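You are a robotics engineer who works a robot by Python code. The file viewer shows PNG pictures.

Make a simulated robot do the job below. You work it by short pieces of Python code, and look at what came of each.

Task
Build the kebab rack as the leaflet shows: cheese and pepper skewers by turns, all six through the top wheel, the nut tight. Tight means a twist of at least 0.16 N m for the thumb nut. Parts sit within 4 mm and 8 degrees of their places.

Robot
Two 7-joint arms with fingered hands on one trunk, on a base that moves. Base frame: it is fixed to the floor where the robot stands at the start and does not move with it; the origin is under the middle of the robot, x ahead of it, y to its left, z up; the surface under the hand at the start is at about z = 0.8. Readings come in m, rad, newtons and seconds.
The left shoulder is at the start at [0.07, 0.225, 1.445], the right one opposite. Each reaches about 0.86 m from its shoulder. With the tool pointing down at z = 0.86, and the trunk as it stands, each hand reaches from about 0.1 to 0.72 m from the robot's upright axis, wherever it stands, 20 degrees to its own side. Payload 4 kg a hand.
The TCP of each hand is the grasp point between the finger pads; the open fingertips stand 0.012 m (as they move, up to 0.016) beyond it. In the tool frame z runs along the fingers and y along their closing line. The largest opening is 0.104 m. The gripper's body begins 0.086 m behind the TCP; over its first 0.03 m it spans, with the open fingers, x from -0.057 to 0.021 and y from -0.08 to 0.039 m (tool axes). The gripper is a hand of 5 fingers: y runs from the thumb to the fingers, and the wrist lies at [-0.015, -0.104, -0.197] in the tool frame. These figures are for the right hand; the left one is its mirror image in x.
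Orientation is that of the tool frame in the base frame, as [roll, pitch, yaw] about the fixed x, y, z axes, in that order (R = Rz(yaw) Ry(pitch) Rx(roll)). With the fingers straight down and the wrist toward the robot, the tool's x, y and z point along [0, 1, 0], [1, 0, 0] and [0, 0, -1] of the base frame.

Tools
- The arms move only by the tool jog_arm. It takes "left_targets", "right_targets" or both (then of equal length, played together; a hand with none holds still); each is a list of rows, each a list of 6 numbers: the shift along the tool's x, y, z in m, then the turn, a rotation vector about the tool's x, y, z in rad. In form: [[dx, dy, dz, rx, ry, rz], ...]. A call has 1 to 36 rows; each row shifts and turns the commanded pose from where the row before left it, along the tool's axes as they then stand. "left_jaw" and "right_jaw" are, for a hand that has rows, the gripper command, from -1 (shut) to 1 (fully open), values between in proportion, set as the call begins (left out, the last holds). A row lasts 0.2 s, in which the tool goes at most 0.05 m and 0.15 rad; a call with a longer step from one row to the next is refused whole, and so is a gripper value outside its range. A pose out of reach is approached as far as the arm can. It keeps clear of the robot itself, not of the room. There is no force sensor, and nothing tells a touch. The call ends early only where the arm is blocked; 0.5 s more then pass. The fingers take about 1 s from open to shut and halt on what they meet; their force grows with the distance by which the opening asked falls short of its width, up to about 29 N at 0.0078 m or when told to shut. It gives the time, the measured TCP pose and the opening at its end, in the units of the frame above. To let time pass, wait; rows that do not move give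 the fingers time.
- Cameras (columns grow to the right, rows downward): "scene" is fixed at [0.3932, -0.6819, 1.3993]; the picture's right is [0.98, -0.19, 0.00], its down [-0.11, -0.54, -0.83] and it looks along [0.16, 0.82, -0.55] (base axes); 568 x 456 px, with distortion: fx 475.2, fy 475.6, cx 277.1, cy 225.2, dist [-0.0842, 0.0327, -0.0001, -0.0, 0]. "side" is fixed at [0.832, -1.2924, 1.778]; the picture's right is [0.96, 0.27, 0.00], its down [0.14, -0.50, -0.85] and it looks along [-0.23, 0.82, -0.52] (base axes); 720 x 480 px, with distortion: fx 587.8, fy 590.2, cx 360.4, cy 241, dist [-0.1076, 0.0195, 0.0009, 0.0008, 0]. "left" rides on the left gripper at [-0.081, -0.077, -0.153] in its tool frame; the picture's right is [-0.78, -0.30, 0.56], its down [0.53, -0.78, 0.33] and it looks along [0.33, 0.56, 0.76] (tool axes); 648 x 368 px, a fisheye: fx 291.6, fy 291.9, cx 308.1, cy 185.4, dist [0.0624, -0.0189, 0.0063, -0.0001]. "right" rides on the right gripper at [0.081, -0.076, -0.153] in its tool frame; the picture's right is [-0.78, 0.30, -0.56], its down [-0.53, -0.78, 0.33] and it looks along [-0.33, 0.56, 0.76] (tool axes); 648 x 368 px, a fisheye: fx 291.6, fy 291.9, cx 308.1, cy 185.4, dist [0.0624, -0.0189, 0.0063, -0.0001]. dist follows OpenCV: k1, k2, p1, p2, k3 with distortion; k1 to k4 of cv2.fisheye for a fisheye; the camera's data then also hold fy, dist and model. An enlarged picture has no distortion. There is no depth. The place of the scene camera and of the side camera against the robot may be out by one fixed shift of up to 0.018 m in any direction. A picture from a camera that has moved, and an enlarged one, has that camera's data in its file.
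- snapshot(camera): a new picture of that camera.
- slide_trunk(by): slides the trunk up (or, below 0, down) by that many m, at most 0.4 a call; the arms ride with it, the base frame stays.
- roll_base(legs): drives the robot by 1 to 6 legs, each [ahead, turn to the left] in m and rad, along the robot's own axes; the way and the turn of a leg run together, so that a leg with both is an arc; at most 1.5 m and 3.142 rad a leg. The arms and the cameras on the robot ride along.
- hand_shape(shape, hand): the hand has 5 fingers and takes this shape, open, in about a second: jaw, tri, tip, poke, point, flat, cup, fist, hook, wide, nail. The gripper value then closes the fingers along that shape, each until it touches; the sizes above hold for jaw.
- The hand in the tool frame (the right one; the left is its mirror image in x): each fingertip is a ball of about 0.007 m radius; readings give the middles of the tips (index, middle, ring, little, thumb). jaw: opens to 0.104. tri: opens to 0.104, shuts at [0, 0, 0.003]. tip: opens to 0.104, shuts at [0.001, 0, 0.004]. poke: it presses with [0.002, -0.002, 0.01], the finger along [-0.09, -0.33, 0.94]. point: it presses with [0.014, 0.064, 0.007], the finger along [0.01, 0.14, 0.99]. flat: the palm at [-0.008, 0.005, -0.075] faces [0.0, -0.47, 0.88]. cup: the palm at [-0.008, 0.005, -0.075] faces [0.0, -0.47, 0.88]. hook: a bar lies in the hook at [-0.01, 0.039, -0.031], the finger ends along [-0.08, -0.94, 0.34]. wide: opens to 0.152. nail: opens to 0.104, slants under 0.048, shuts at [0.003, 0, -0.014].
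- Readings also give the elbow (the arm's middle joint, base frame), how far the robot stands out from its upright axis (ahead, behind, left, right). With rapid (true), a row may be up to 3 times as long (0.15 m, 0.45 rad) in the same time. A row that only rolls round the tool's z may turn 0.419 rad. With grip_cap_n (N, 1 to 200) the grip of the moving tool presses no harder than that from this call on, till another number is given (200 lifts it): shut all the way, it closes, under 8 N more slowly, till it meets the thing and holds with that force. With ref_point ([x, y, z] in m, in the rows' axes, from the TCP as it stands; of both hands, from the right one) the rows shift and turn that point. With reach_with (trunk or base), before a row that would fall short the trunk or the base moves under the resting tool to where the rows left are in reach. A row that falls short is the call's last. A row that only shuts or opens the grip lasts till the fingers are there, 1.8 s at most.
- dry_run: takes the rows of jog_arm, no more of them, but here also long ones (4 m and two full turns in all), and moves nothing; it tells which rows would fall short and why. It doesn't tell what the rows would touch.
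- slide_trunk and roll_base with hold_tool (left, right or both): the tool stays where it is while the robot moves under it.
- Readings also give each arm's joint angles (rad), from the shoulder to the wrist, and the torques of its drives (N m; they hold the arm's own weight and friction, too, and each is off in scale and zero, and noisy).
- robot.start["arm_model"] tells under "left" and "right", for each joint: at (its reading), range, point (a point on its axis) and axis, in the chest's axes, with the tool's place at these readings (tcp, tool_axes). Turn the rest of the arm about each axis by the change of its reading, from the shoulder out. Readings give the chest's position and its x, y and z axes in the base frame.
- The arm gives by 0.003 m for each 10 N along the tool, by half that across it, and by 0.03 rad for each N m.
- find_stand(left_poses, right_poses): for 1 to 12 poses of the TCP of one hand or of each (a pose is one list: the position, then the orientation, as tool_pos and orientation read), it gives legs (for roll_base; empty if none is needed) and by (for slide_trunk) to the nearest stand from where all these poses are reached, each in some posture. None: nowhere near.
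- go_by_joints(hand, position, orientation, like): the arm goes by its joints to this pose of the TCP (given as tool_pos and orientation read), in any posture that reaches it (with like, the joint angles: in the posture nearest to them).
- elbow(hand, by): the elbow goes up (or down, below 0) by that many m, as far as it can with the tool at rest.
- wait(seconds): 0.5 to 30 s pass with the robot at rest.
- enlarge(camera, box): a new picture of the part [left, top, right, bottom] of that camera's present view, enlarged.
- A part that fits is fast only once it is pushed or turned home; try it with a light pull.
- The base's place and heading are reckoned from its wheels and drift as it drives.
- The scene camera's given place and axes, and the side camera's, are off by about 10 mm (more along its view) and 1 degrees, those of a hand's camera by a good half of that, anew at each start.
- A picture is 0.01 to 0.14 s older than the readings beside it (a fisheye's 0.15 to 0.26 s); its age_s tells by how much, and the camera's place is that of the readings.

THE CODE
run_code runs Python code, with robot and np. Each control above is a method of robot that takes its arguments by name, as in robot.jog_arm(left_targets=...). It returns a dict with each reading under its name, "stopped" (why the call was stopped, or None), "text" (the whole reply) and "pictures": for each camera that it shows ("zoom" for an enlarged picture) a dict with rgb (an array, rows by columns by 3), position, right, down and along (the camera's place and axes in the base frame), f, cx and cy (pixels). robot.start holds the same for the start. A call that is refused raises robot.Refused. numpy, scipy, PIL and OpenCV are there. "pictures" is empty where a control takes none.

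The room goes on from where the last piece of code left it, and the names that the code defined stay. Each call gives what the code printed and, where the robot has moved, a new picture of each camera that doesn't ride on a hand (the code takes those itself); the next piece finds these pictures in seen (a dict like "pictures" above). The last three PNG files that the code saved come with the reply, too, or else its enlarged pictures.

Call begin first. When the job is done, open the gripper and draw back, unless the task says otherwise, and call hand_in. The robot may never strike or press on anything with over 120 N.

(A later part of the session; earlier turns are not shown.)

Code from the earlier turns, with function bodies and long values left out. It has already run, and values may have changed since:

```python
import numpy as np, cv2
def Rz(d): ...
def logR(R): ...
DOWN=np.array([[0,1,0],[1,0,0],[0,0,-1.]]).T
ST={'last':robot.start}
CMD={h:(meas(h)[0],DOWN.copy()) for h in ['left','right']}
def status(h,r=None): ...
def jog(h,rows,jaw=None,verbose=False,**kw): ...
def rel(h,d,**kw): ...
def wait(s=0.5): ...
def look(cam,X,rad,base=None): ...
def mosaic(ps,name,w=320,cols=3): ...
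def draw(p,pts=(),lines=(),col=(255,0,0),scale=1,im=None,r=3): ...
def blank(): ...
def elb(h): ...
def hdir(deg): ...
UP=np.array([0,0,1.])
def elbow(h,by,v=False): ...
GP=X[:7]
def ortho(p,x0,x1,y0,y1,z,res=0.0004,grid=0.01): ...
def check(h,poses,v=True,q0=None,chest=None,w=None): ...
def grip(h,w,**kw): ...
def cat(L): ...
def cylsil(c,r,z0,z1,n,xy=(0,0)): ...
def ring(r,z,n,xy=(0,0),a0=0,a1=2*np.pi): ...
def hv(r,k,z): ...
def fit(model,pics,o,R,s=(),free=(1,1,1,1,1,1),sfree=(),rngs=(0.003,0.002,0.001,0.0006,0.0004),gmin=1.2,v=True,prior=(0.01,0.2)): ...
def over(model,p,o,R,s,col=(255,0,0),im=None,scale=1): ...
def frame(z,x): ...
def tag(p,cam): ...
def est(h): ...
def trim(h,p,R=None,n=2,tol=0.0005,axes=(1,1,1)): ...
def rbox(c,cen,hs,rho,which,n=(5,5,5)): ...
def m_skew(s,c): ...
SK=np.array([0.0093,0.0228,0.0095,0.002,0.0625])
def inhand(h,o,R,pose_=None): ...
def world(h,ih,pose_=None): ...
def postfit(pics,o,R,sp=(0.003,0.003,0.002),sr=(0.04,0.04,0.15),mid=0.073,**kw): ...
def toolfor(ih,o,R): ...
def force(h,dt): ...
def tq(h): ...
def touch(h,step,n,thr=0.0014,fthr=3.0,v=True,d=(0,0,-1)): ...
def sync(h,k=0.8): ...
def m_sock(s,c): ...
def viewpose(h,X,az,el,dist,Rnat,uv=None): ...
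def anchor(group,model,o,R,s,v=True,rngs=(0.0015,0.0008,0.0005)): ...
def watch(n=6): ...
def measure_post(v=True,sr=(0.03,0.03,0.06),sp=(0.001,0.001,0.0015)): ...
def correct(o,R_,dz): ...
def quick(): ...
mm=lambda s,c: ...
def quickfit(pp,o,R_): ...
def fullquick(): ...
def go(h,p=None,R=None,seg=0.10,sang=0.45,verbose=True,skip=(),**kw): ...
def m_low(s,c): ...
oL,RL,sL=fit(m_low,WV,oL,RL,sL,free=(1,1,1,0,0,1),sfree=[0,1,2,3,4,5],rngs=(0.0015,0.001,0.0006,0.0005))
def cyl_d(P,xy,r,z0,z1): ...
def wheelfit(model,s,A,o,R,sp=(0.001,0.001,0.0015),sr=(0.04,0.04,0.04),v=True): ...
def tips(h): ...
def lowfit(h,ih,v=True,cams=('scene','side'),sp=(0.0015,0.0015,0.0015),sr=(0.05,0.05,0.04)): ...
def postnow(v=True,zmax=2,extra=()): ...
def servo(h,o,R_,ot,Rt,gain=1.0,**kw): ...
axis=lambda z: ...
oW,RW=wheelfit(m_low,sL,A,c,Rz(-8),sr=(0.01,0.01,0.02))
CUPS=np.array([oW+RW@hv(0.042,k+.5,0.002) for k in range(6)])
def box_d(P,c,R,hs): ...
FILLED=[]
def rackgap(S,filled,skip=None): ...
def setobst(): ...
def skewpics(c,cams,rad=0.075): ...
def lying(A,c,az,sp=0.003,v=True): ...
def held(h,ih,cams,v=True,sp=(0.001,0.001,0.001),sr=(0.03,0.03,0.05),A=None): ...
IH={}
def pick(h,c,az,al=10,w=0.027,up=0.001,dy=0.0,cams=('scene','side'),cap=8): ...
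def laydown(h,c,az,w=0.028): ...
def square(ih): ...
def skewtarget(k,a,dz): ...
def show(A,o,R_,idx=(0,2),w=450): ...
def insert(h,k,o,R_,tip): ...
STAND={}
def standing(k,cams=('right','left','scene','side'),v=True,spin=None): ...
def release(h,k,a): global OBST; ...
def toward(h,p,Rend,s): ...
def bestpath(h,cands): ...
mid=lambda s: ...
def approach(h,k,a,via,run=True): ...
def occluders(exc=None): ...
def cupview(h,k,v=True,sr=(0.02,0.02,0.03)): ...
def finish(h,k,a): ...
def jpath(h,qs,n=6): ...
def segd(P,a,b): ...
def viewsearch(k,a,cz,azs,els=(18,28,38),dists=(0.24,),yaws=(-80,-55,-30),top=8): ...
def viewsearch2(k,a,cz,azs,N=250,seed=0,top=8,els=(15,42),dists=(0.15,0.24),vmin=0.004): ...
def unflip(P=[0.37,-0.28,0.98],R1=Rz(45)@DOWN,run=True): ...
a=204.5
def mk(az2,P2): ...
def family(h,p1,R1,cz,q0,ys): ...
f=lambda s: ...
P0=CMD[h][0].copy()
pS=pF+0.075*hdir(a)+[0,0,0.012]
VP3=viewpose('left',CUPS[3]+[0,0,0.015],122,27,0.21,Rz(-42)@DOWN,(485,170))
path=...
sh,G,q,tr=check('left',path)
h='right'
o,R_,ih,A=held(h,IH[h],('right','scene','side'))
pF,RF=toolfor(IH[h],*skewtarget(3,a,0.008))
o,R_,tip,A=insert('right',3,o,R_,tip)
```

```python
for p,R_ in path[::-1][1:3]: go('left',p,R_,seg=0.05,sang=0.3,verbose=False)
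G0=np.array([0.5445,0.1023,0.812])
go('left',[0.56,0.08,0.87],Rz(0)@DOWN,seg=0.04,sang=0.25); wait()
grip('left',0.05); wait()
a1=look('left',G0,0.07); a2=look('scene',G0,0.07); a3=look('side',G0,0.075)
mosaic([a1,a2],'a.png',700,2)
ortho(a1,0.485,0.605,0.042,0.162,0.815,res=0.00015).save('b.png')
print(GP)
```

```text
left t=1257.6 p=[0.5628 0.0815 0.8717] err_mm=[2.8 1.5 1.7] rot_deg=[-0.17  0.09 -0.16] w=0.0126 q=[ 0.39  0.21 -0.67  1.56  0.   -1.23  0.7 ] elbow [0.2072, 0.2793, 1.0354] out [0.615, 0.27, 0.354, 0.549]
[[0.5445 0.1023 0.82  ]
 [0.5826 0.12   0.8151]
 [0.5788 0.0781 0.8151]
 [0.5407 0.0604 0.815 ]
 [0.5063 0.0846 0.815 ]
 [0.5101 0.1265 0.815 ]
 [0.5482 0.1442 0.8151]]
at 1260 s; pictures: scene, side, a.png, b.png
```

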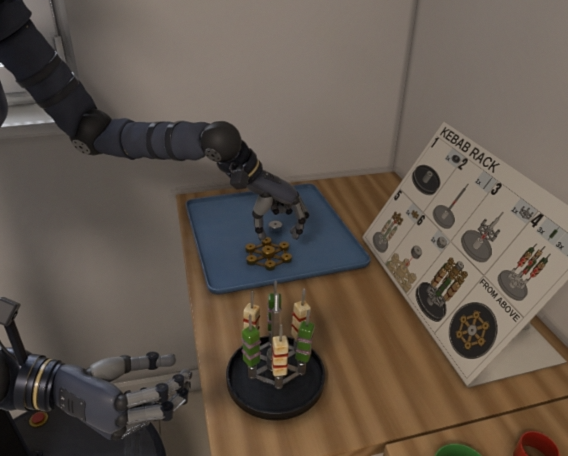

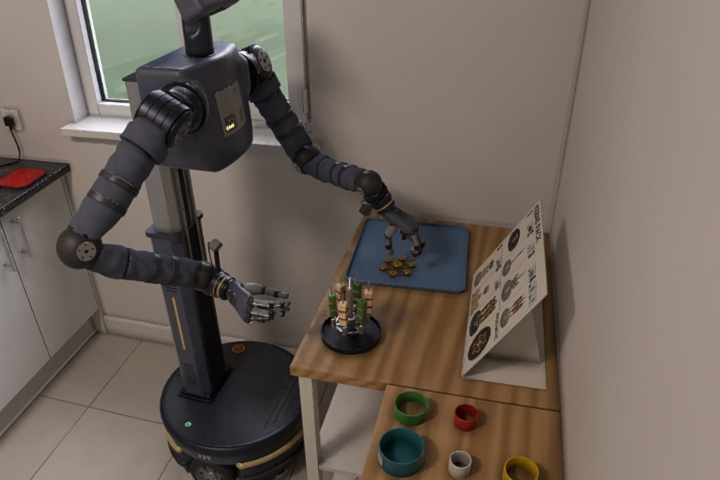

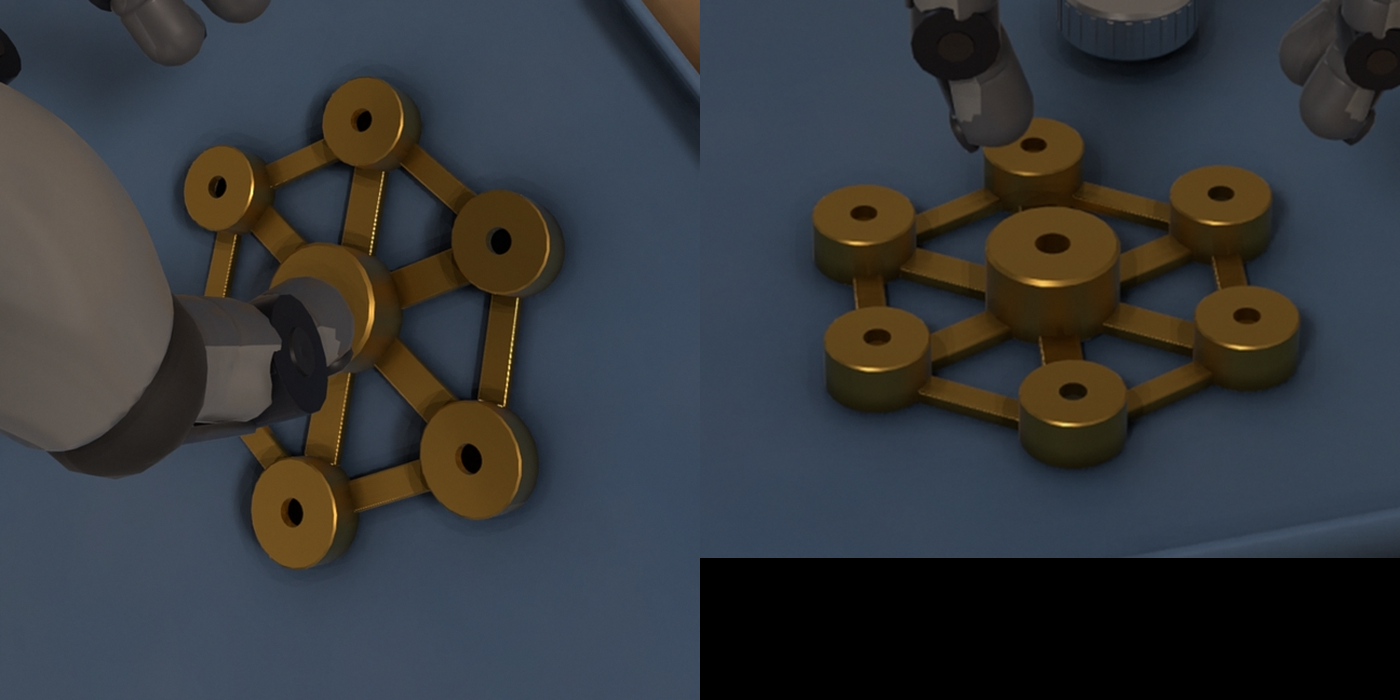

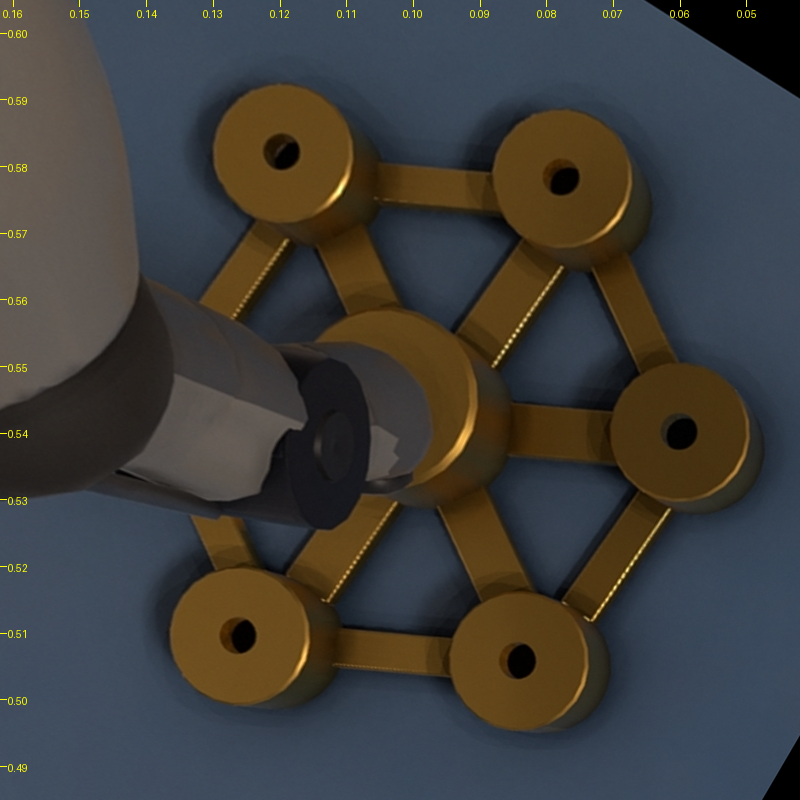

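```python
def m_top(s,c):
    "origin: hub top; local x to a boss. s: hub r, hub hole r, ring r, boss r, boss top z, boss hole r, bottom z"
    c=np.array(c); L=[]
    if c[2]>0.01: L+=[ring(s[0]-0.0004,-0.0003,24),ring(s[1],0,12)]
    L+=cylsil(c,s[0],-0.008,-0.002,3)
    for k in range(6):
        xy=hv(s[2],k,0)[:2]
        if c[2]>0.005: L+=[ring(s[3]-0.0003,s[4]-0.0002,14,xy),ring(s[5],s[4],8,xy)]
        a=np.arctan2(c[1]-xy[1],c[0]-xy[0]); L+=[ring(s[3],s[6],5,xy,a-0.9,a+0.9)]; L+=cylsil(c,s[3],s[6]+0.003,s[4]-0.002,2,xy)
    return cat(L)
sT=np.array([0.014,0.0035,0.042,0.0105,-0.005,0.0027,-0.015])
oT,RT,s2=fit(m_top,[a1,a2,a3],[0.5445,0.1023,0.820],Rz(25),sT,sfree=(0,1,3,4,5,6),rngs=(0.0015,0.001,0.0006)); print(oT,np.degrees(logR(RT)),s2)
mosaic([over(m_top,p,oT,RT,s2) for p in (a1,a2)],'a.png',700,2)
```

```text
fit ['112/228:0.22', '195/228:0.10', '200/228:0.12']
[0.5445 0.1023 0.8197] [ 0.0445 -0.0416 24.8734] [ 0.0138  0.0034  0.042   0.0107 -0.0048  0.0026 -0.0152]
at 1260 s; pictures: a.png
```

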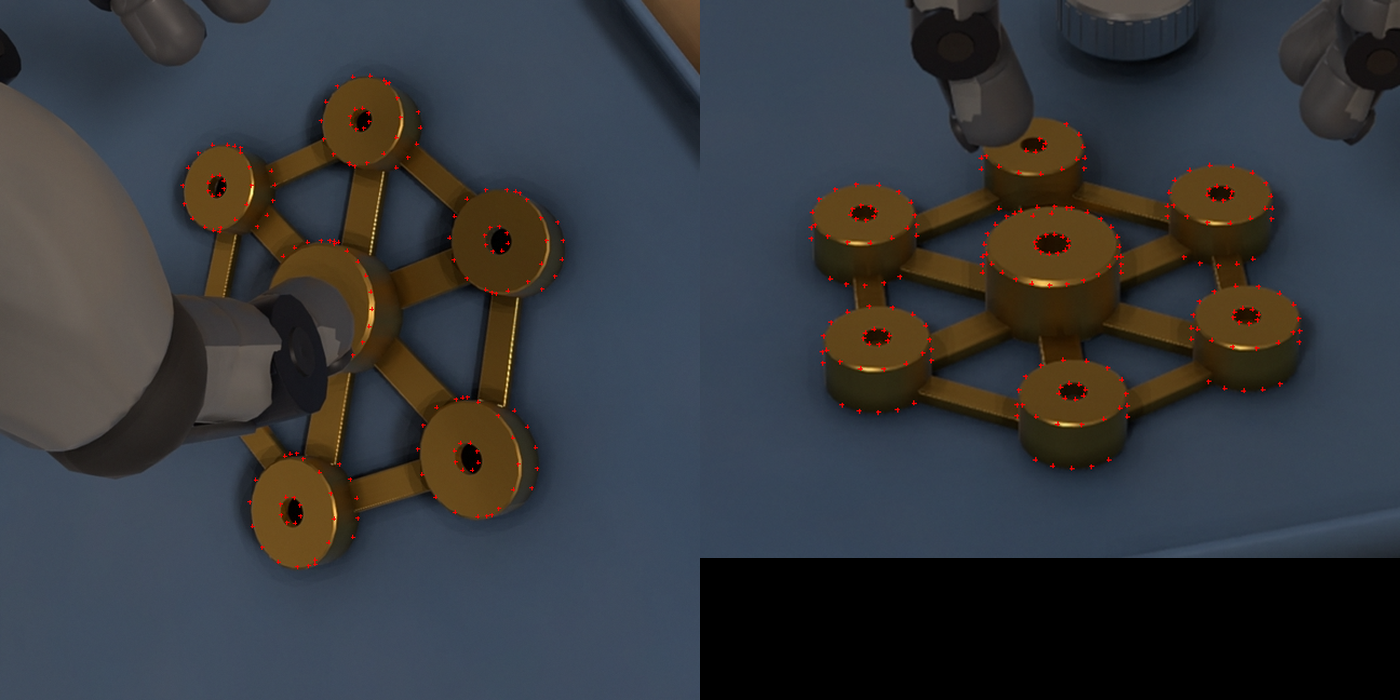

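```python
sT=s2.copy(); h='left'
Rg=Rz(24.9)@DOWN
grip(h,0.030,grip_cap_n=7); go(h,oT+[0,0,0.025],Rg,step=0.01); wait(); sync(h); print(tips(h))
def m_pin(s,c):
    "origin: tip; s: radius, from, to"
    return cat(cylsil(np.array(c),s[0],s[1],s[2],10))
def pinpics(cams=('right','scene','side'),z=0.955):
    X=np.array([oW[0],oW[1],z]); return [a for a in [look(c,X,{'side':0.085,'scene':0.07}.get(c,0.065)) for c in cams] if a is not None]
A=pinpics(); 
for k in range(6): standing(k,cams=('right','scene','side'),v=False)
ims=[draw(p,[STAND[k][0]+STAND[k][1][:,2]*0.0625 for k in range(6)]+[[0.4972,-0.2155,0.977]]) for p in A]
mosaic(ims,'a.png',600,3)
```

```text
left t=1262.0 p=[0.5445 0.1049 0.8468] err_mm=[0.  2.6 2.1] rot_deg=[-0.09 -0.08 -0.25] w=0.0304 q=[ 0.36  0.16 -0.71  1.51 -0.23 -1.4   1.14] elbow [0.1979, 0.2653, 1.0301] out [0.599, 0.27, 0.339, 0.549]
[ -8.4  22.1   4.1   8.8  23.2   4.1   0.7 -22.8   3.8]
skewer 0: foot [ -0.1   0.3 -21. ] top [  4.7  -1.8 103.9] spin -5.7
skewer 1: foot [  0.4   0.9 -21. ] top [  3.   -1.3 103.9] spin -5.5
skewer 2: foot [ -0.4   0.7 -21.2] top [  4.9  -0.7 103.7] spin 5.5
skewer 3: foot [  0.1   0.7 -21.3] top [ -1.4  -4.1 103.6] spin 3.6
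skewer 4: foot [  0.4   1.1 -21.1] top [  1.   -5.6 103.7] spin 2.7
skewer 5: foot [  0.    0.5 -20.9] top [  4.6  -1.8 104. ] spin 8.3
at 1262 s; pictures: scene, side, a.png
```

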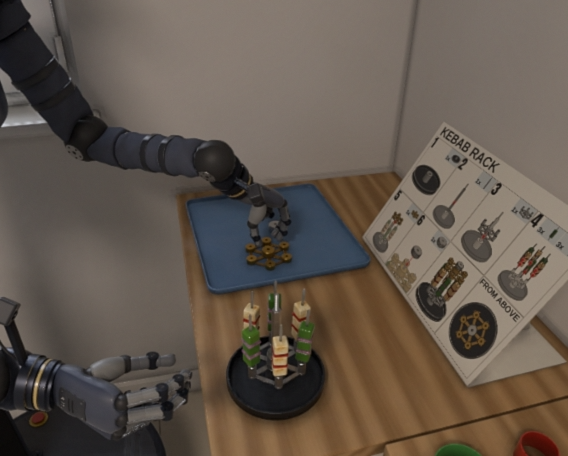

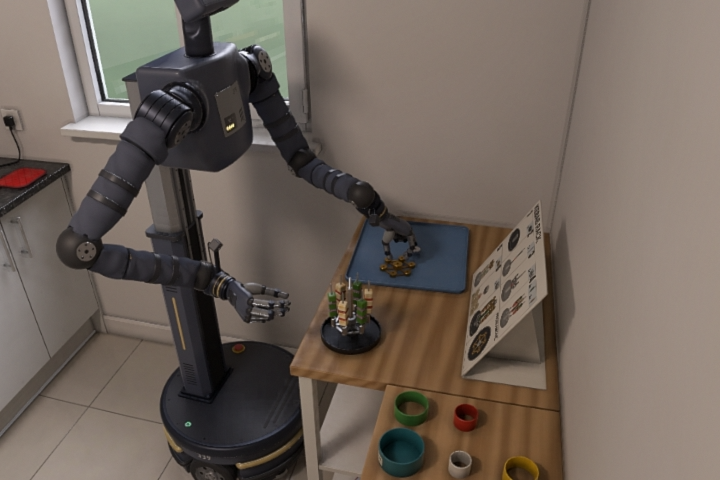

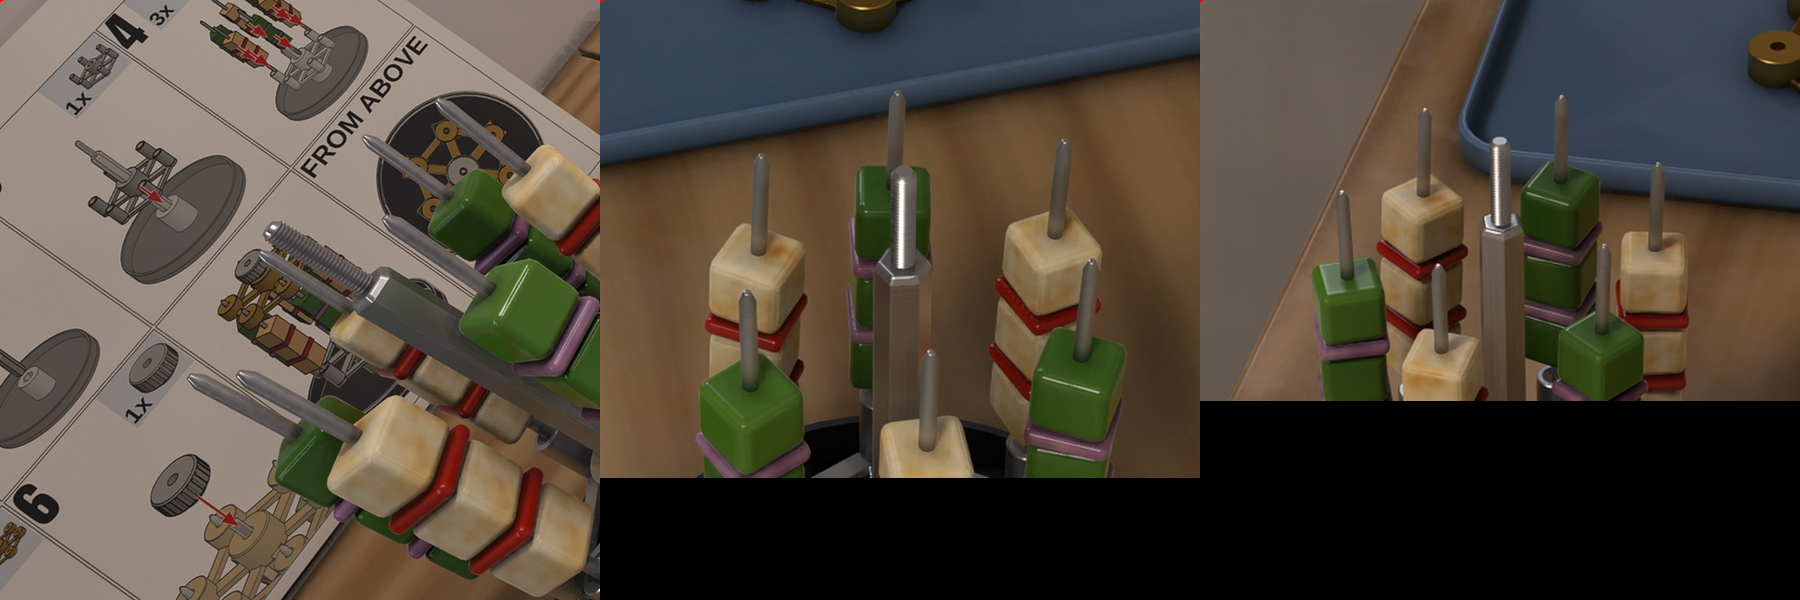

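```python
h='left'
pg=np.array([oT[0],oT[1],0.8185])+0.0004*Rg[:,1]
go(h,pg+[0,0,0.014],Rg,step=0.006,verbose=False); trim(h,pg+[0,0,0.014],Rg,n=3)
rel(h,[0,0,-0.008],step=0.003,verbose=False); trim(h,pg+[0,0,0.006],Rg,n=3,tol=0.0006)
print(touch(h,0.002,6,fthr=2.0)); print(tips(h),(est(h)[0]-pg)*1000)
A=[look('left',oT,0.05),look('scene',oT,0.06),look('side',oT,0.07)]
o,R_=wheelfit(m_top,sT,A,oT,RT); print(o-oT,np.degrees(logR(R_)))
mosaic(A,'a.png',550,3)
```

```text
trim left left over mm [-0.3 -0.6 -0.4]
trim left left over mm [-0.4 -1.1 -0.7]
p [0.5454 0.1027 0.823 ] lag -0.2 F [ 0.3 -0.5  0. ] M [0.1  0.07 0.04]
p [0.5439 0.102  0.821 ] lag -0.3 F [ 0.2 -0.1 -0.4] M [0.03 0.02 0.02]
p [0.5441 0.1029 0.8197] lag 0.4 F [ 0.9 -0.7 -0.5] M [0.13 0.13 0.05]
p [0.5441 0.1028 0.8194] lag 2.1 F [-0.5  0.7  2.7] M [-0.12  0.06 -0.08]
True
[ -8.4  22.1   4.1   8.8  23.2   4.1   0.7 -22.8   3.8] [-0.7833  0.3495  0.8892]
fit ['109/228:0.14', '164/228:0.10', '148/228:0.15']
[-0.0001 -0.0002  0.0001] [ 0.1222 -0.006  24.9277]
at 1276 s; pictures: scene, side, a.png
```

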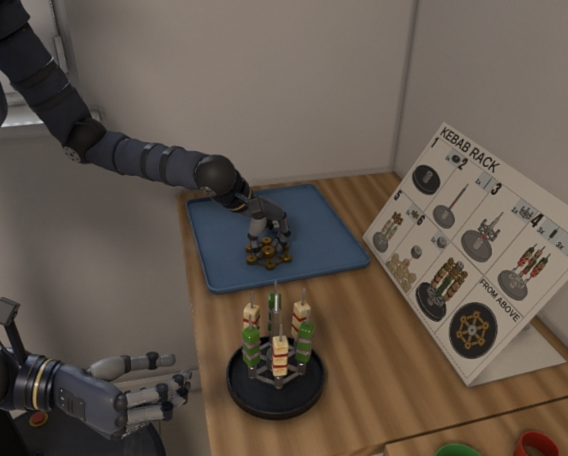

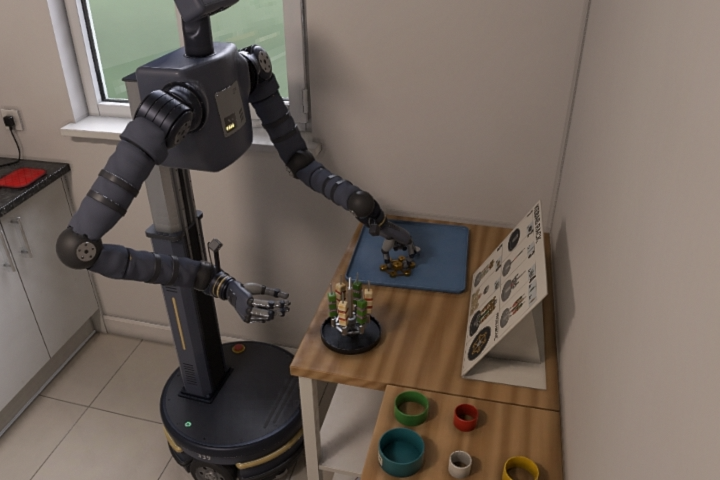

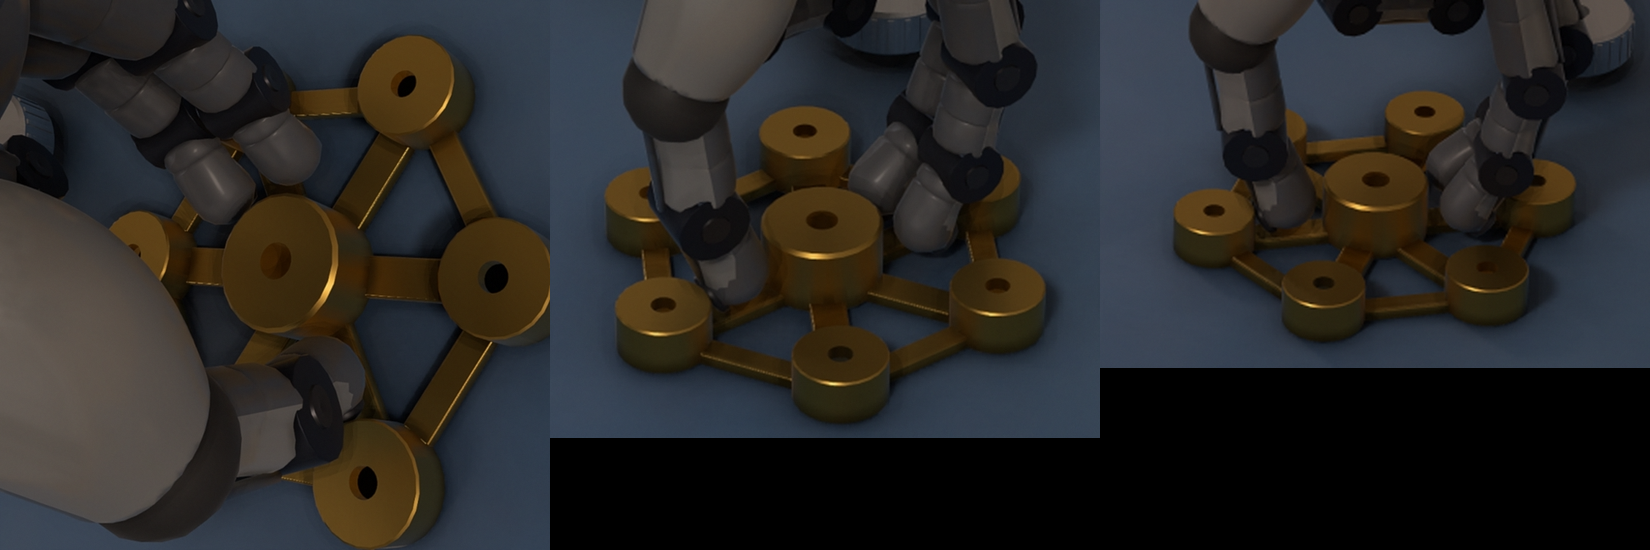

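```python
h='left'
def topfit(h,ih,v=True,cams=('scene','side'),sp=(0.0015,0.0015,0.0015),sr=(0.04,0.04,0.03),own=True):
    c=world(h,ih)[0]; A=([look(h,c,0.06)] if own else [])+[look(k,c,0.065 if k!='side' else 0.08) for k in cams]; A=[a for a in A if a is not None]
    o,R_=wheelfit(m_top,sT,A,*world(h,ih),v=v,sp=sp,sr=sr); ih=inhand(h,o,R_)
    print('wheel',o,'tilt',np.degrees(R_[:2,2]).round(1),'yaw',round(np.degrees(np.arctan2(R_[1,0],R_[0,0])),1),'in hand',(ih[0]*1000).round(1),ih[1][:2,2].round(3)); return o,R_,ih,A
ih=inhand(h,oT,RT); print((ih[0]*1000).round(1))
grip(h,0,grip_cap_n=7); print(tips(h)); jog(h,[[0]*6]*2,jaw=-1,grip_cap_n=12); wait(); print(tips(h)); t0=tq(h)
o,R_,ih,A=topfit(h,ih)
rel(h,[0,0,0.008],step=0.002,verbose=False); wait(); print(tips(h),force(h,tq(h)-t0).round(2))
o,R_,ih,A=topfit(h,ih)
for i in range(2):
    wait(5); o,R_,ih,A=topfit(h,ih,v=False); print(tips(h))
mosaic([over(m_top,p,o,R_,sT) for p in A],'a.png',550,3)
```

```text
[-0.6  0.2 -0.3]
[ -9.1  16.8   5.    8.5  16.5   4.6   0.3 -19.2   4.2]
[ -9.5  14.9   4.    8.6  15.    3.1  -0.2 -16.9   2.7]
fit ['91/228:0.20', '157/228:0.09', '122/228:0.19']
wheel [0.5445 0.1018 0.82  ] tilt [-0.1 -0.1] yaw 24.9 in hand [-0.7  0.6 -1.5] [-0.002 -0.004]
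[ -9.8  14.2   3.6   8.6  15.    3.1   1.  -15.3   1.8] [-0.82  0.65 -4.99  0.03 -0.04 -0.06]
fit ['101/228:0.18', '157/228:0.12', '135/228:0.15']
wheel [0.5461 0.1018 0.8247] tilt [0.4 3.3] yaw 22.3 in hand [-0.2  0.8 -1.4] [0.05 0.03]
wheel [0.5451 0.1013 0.8249] tilt [-1.2  5.2] yaw 22.1 in hand [-0.3 -0.3 -1.4] [0.094 0.02 ]
[ -8.5  13.9   4.7   8.4  14.7   3.7   1.4 -16.5   1.7]
wheel [0.5449 0.1017 0.8247] tilt [-1.3  4.8] yaw 24.8 in hand [ 0.1 -0.2 -1.5] [0.088 0.014]
[ -8.   13.6   4.    9.1  13.4   3.8   1.1 -15.9   3.1]
at 1290 s; pictures: scene, side, a.png
```

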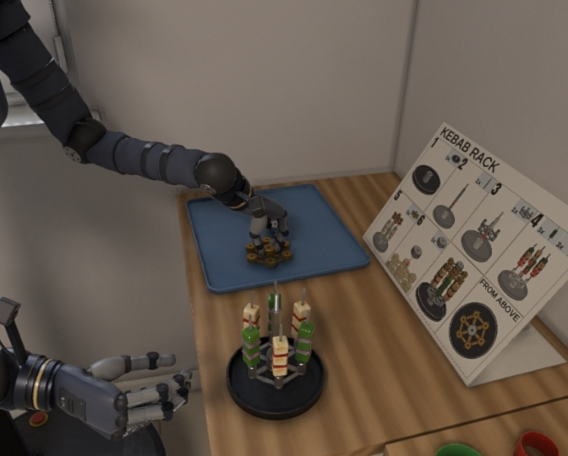

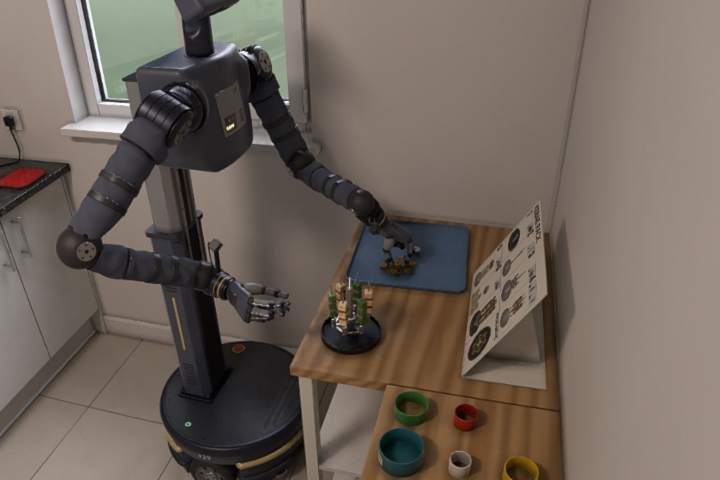

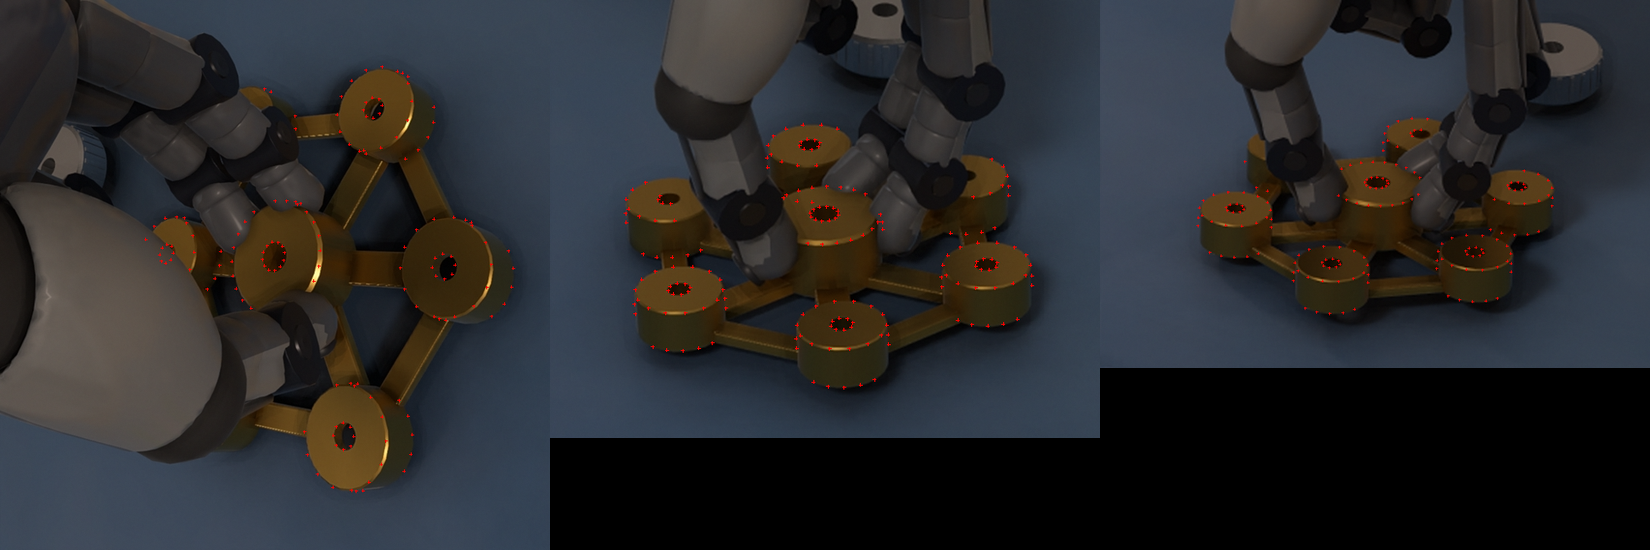

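```python
h='left'
rel(h,[0,0,-0.0065],step=0.002,verbose=False); wait(); grip(h,0.030,grip_cap_n=7); wait(); print(tips(h))
o,R_,ih,A=topfit(h,inhand(h,oT,RT)); oT,RT=o,frame(UP,R_[:,0])
pg=np.array([oT[0],oT[1],0.8205])+0.0002*Rg[:,1]
trim(h,pg,Rg,n=2,tol=0.0006); print(touch(h,0.001,4,fthr=1.5)); print((est(h)[0]-pg)*1000)
grip(h,0,grip_cap_n=6); wait(); print(tips(h)); t0=tq(h)
o,R_,ih,A=topfit(h,inhand(h,oT,RT))
rel(h,[0,0,0.010],step=0.002,verbose=False); wait(); print(tips(h),force(h,tq(h)-t0).round(2))
o,R_,ih,A=topfit(h,ih)
for i in range(2):
    wait(5); o,R_,ih,A=topfit(h,ih,v=False); print(tips(h))
mosaic([over(m_top,p,o,R_,sT) for p in A],'a.png',550,3)
```

```text
[ -9.2  22.5   4.4   9.   21.6   2.8   0.2 -22.7   2.5]
fit ['108/228:0.18', '161/228:0.09', '132/228:0.19']
wheel [0.5446 0.1022 0.8198] tilt [-0.1 -0.1] yaw 23.9 in hand [ 0.  -0.  -0.1] [-0.002 -0.003]
trim left left over mm [ 1.1 -0.7 -0.4]
p [0.5437 0.1029 0.821 ] lag 1.0 F [ 0.5 -0.2 -0.2] M [0.01 0.12 0.04]
p [0.5443 0.1036 0.8188] lag -0.2 F [-0.2 -0.1  1.5] M [0.06 0.07 0.1 ]
True
[-0.4996  1.3106 -1.7326]
[ -9.   17.4   3.9   9.4  15.9   3.    0.3 -17.8   2.4]
fit ['112/228:0.17', '160/228:0.10', '130/228:0.18']
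wheel [0.5447 0.1025 0.8197] tilt [-0.1 -0.1] yaw 23.9 in hand [-1.3  0.2 -0.8] [-0.001 -0.004]
[ -9.   17.4   3.9   9.4  15.9   3.    0.3 -17.8   2.4] [-0.41  0.34 -3.58 -0.01 -0.23 -0.03]
fit ['71/228:0.27', '154/228:0.13', '148/228:0.13']
wheel [0.5449 0.101  0.8282] tilt [1.3 0. ] yaw 22.9 in hand [-1.1 -0.3 -0.1] [-0.008  0.02 ]
wheel [0.5446 0.1014 0.828 ] tilt [0.4 2.6] yaw 22.2 in hand [-0.6 -0.4  0.1] [0.039 0.024]
[ -9.   17.4   3.9   9.2  15.5   4.5   0.3 -17.8   2.4]
wheel [0.5445 0.1011 0.8283] tilt [0.  0.5] yaw 22.4 in hand [-0.9 -0.6 -0.2] [0.009 0.003]
[ -9.   17.4   3.9   8.8  16.4   2.6   0.3 -17.8   2.4]
at 1312 s; pictures: scene, side, a.png
```

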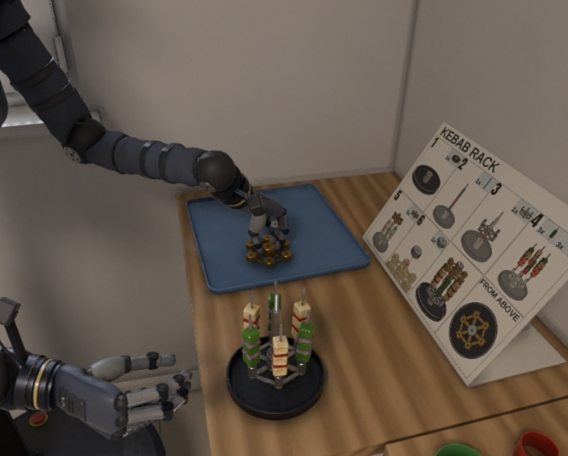

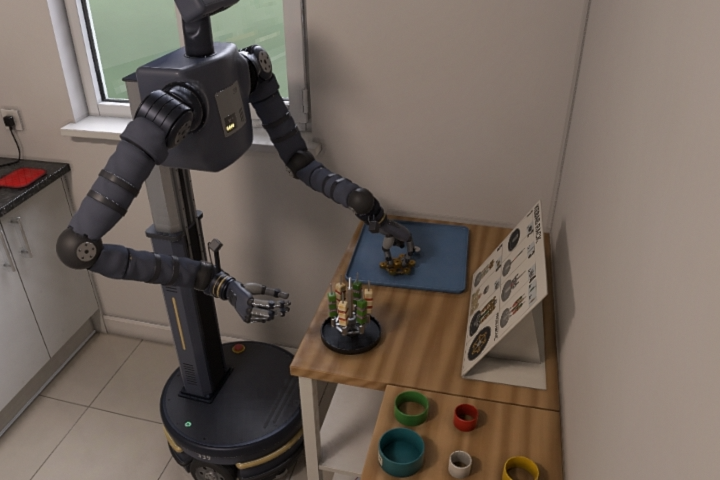

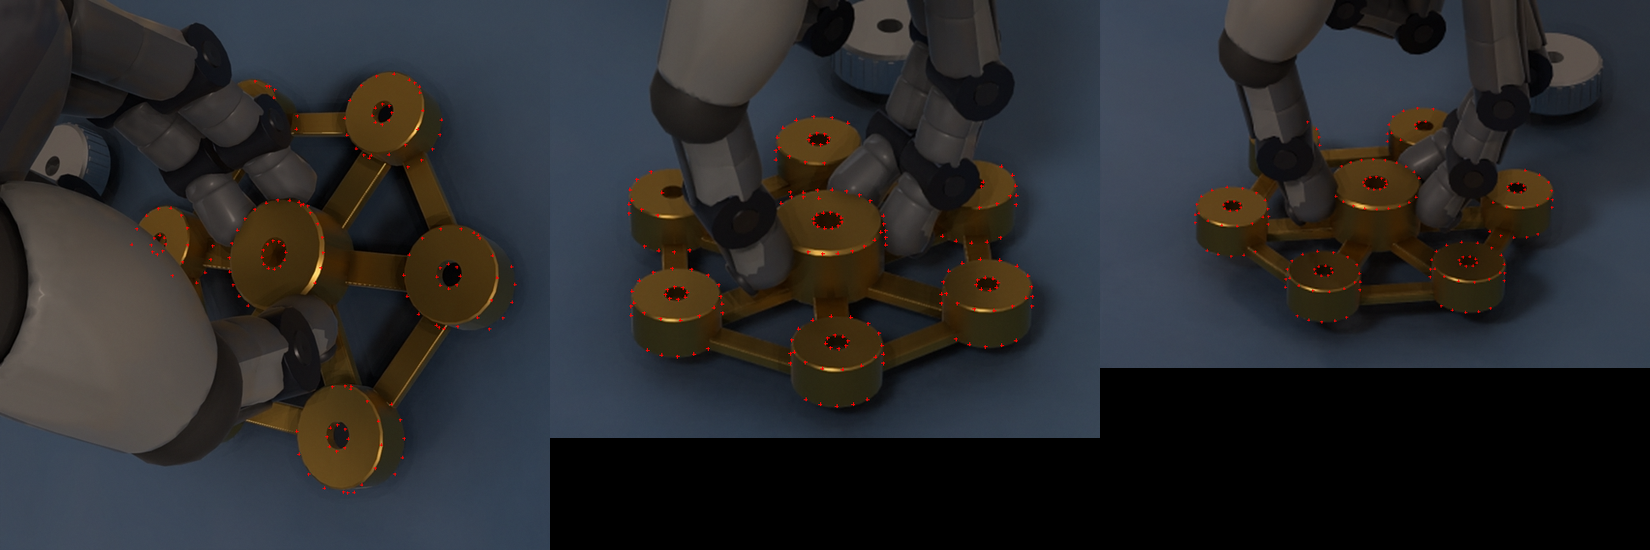

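```python
h='left'
rel(h,[0,0,-0.0085],step=0.002,verbose=False); wait(); grip(h,0.027,grip_cap_n=6); wait(); print(tips(h))
o,R_,ih,A=topfit(h,inhand(h,oT,RT)); oT,RT=o,frame(UP,R_[:,0])
yaw=np.degrees(np.arctan2(RT[1,0],RT[0,0])); Rg=Rz(yaw)@DOWN
pg=np.array([oT[0],oT[1],0.8205])+0.0003*Rg[:,1]
trim(h,pg,Rg,n=2,tol=0.0006); t0=tq(h)
print(touch(h,0.0012,6,fthr=5,thr=0.004)); print((est(h)[0]-pg)*1000,tips(h))
grip(h,0,grip_cap_n=7); wait(); print(tips(h),force(h,tq(h)-t0).round(2))
o,R_,ih,A=topfit(h,inhand(h,oT,RT))
rel(h,[0,0,0.012],step=0.002,verbose=False); wait(); print(tips(h),force(h,tq(h)-t0).round(2))
o,R_,ih,A=topfit(h,ih)
for i in range(2):
    wait(5); o,R_,ih,A=topfit(h,ih,v=False); print(tips(h))
mosaic([over(m_top,p,o,R_,sT) for p in A],'a.png',550,3)
```

```text
[ -9.6  19.5   4.    8.4  20.5   3.9  -0.2 -21.5   3.1]
fit ['139/228:0.12', '153/228:0.12', '145/228:0.14']
wheel [0.5452 0.1028 0.8197] tilt [-0.  -0.1] yaw 22.4 in hand [-0.9 -0.1 -0.7] [-0.001 -0.001]
trim left left over mm [0.8 0.  0.2]
p [0.5458 0.102  0.8198] lag 0.8 F [ 0.6 -0.4 -0.1] M [0.08 0.11 0.04]
p [0.5462 0.1015 0.8196] lag 1.8 F [-0.  -0.1  0.6] M [0.06 0.06 0.02]
p [0.5444 0.102  0.8189] lag 2.2 F [ 0.6 -0.7  2. ] M [ 0.04 -0.03  0.  ]
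p [0.5443 0.1017 0.8192] lag 3.8 F [-0.1 -0.4  4.9] M [ 0.05 -0.13  0.01]
p [0.5452 0.1021 0.8186] lag 4.3 F [-0.3  0.1  7.8] M [-0.18  0.21 -0.1 ]
True
[-0.2485 -0.8297 -1.9371] [ -9.6  19.5   4.    9.4  20.7   3.9   0.9 -21.2   2.8]
[ -8.9  15.5   4.9   8.8  18.7   3.    0.2 -17.3   3.2] [-2.31 -0.27  8.55 -0.3   0.24 -0.11]
fit ['89/228:0.20', '157/228:0.10', '122/228:0.18']
wheel [0.5451 0.1025 0.8199] tilt [-0.1 -0.1] yaw 22.3 in hand [ 0.8  0.5 -1.5] [-0.002 -0.008]
[ -8.2  11.    3.2   8.3  16.8   4.    0.1 -10.3   2.4] [-0.26 -0.44  3.12  0.03  0.02  0.02]
fit ['76/228:0.21', '150/228:0.09', '127/228:0.18']
wheel [0.5453 0.1054 0.8195] tilt [-0.2 -0.1] yaw 23.9 in hand [2.2 1.3 8.5] [-0.002  0.002]
wheel [0.5452 0.1054 0.8196] tilt [-0.1 -0.1] yaw 23.9 in hand [2.1 1.3 8.4] [-0.002  0.003]
[ -8.2  11.    3.2   8.3  16.8   4.    0.1 -10.3   2.4]
wheel [0.5452 0.1053 0.8196] tilt [-0.1 -0.1] yaw 23.9 in hand [2.1 1.3 8.4] [-0.002  0.003]
[ -8.2  11.    3.2   8.3  16.8   4.    0.1 -10.3   2.4]
at 1337 s; pictures: scene, side, a.png
```

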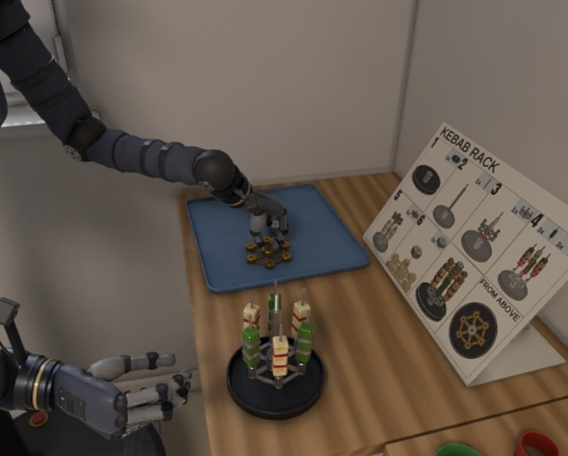

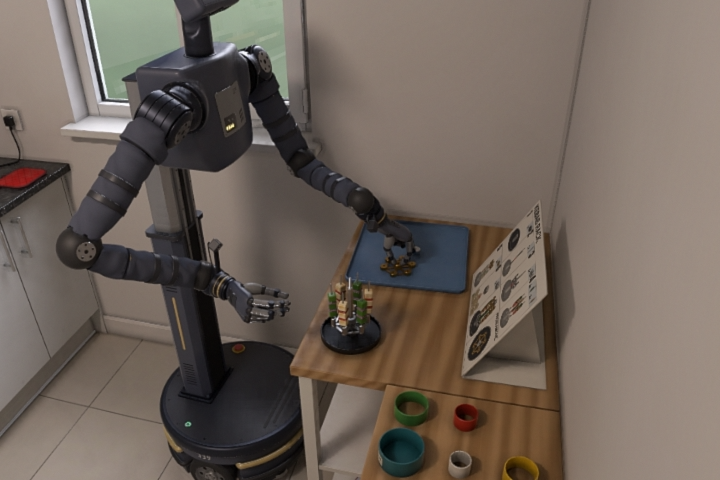

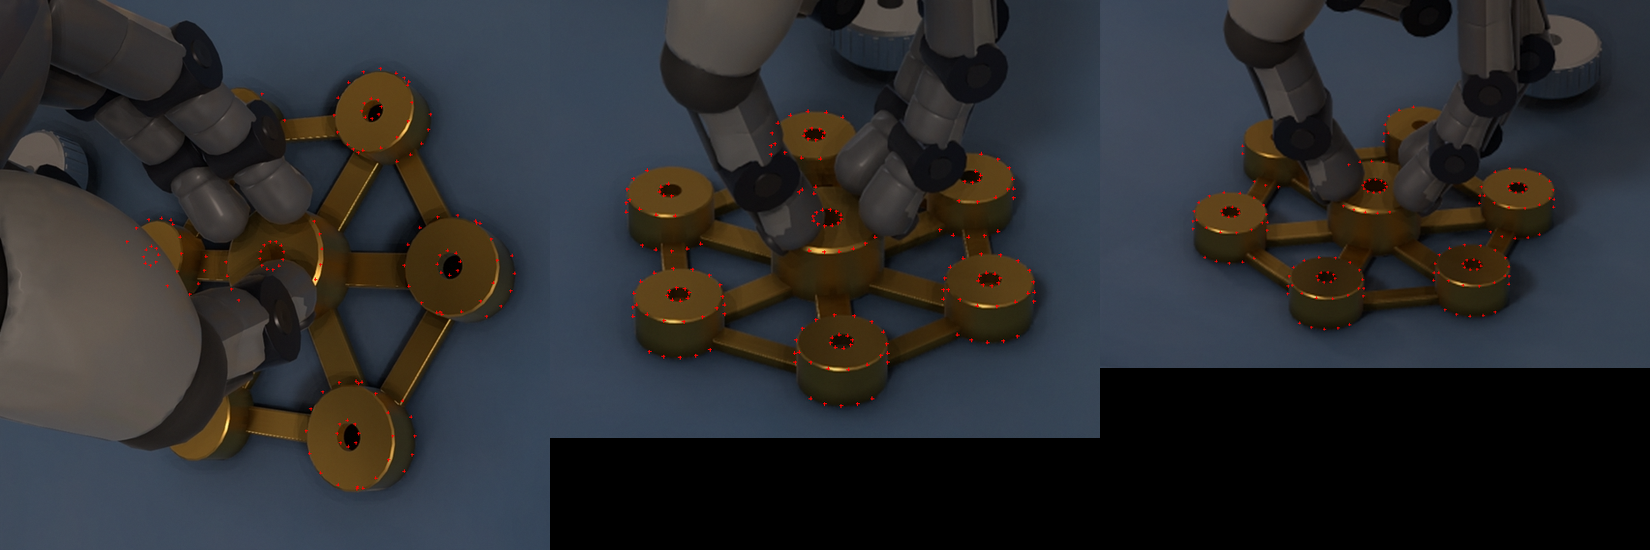

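```python
h='left'
grip(h,0.04,grip_cap_n=6); rel(h,[0,0,0.025],step=0.006,verbose=False); wait(); sync(h)
o,R_,ih,A=topfit(h,inhand(h,oT+[0,0.003,0],RT)); oT,RT=o,frame(UP,R_[:,0])
def m_nut(s,c):
    "origin: top centre. s: outer r, top face r, hole r, height"
    c=np.array(c); a=np.arctan2(c[1],c[0]); L=cylsil(c,s[0],-s[3]+0.003,-0.003,6)+[ring(s[1],-s[3],8,(0,0),a-0.9,a+0.9)]
    if c[2]>0.003: L+=[ring(s[1],0,28),ring(s[2],0,12)]
    return cat(L)
N0=np.array([0.5782,0.1954,0.820]); Rn=Rz(25)@DOWN
go(h,N0+[0,-0.015,0.04],Rn,step=0.02); wait(); sync(h)
A=[look(h,N0,0.03),look('scene',N0,0.03),look('side',N0,0.04)]
oN,RN,sN=fit(m_nut,A,N0,np.eye(3),[0.015,0.014,0.0033,0.015],free=(1,1,1,0,0,0),sfree=(0,1,2,3),rngs=(0.0015,0.001,0.0006)); print(oN,sN)
mosaic(A+[over(m_nut,p,oN,RN,sN) for p in A],'a.png',500,3)
```

```text
fit ['161/228:0.12', '200/228:0.09', '187/228:0.12']
wheel [0.5452 0.1057 0.8194] tilt [-0.1 -0.1] yaw 24.0 in hand [ 1.6  1.1 32.9] [-0.002  0.003]
left t=1344.0 p=[0.5784 0.1795 0.8598] err_mm=[ 0.2 -0.9 -0.2] rot_deg=[ 0.01  0.11 -0.12] w=0.0398 q=[ 0.36  0.23 -0.53  1.5  -0.15 -1.32  0.96] elbow [0.202, 0.2898, 1.0335] out [0.636, 0.27, 0.363, 0.55]
fit ['48/60:0.06', '57/60:0.08', '50/60:0.08']
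[0.5783 0.1958 0.8199] [0.0153 0.014  0.0033 0.0159]
at 1345 s; pictures: scene, side, a.png
```

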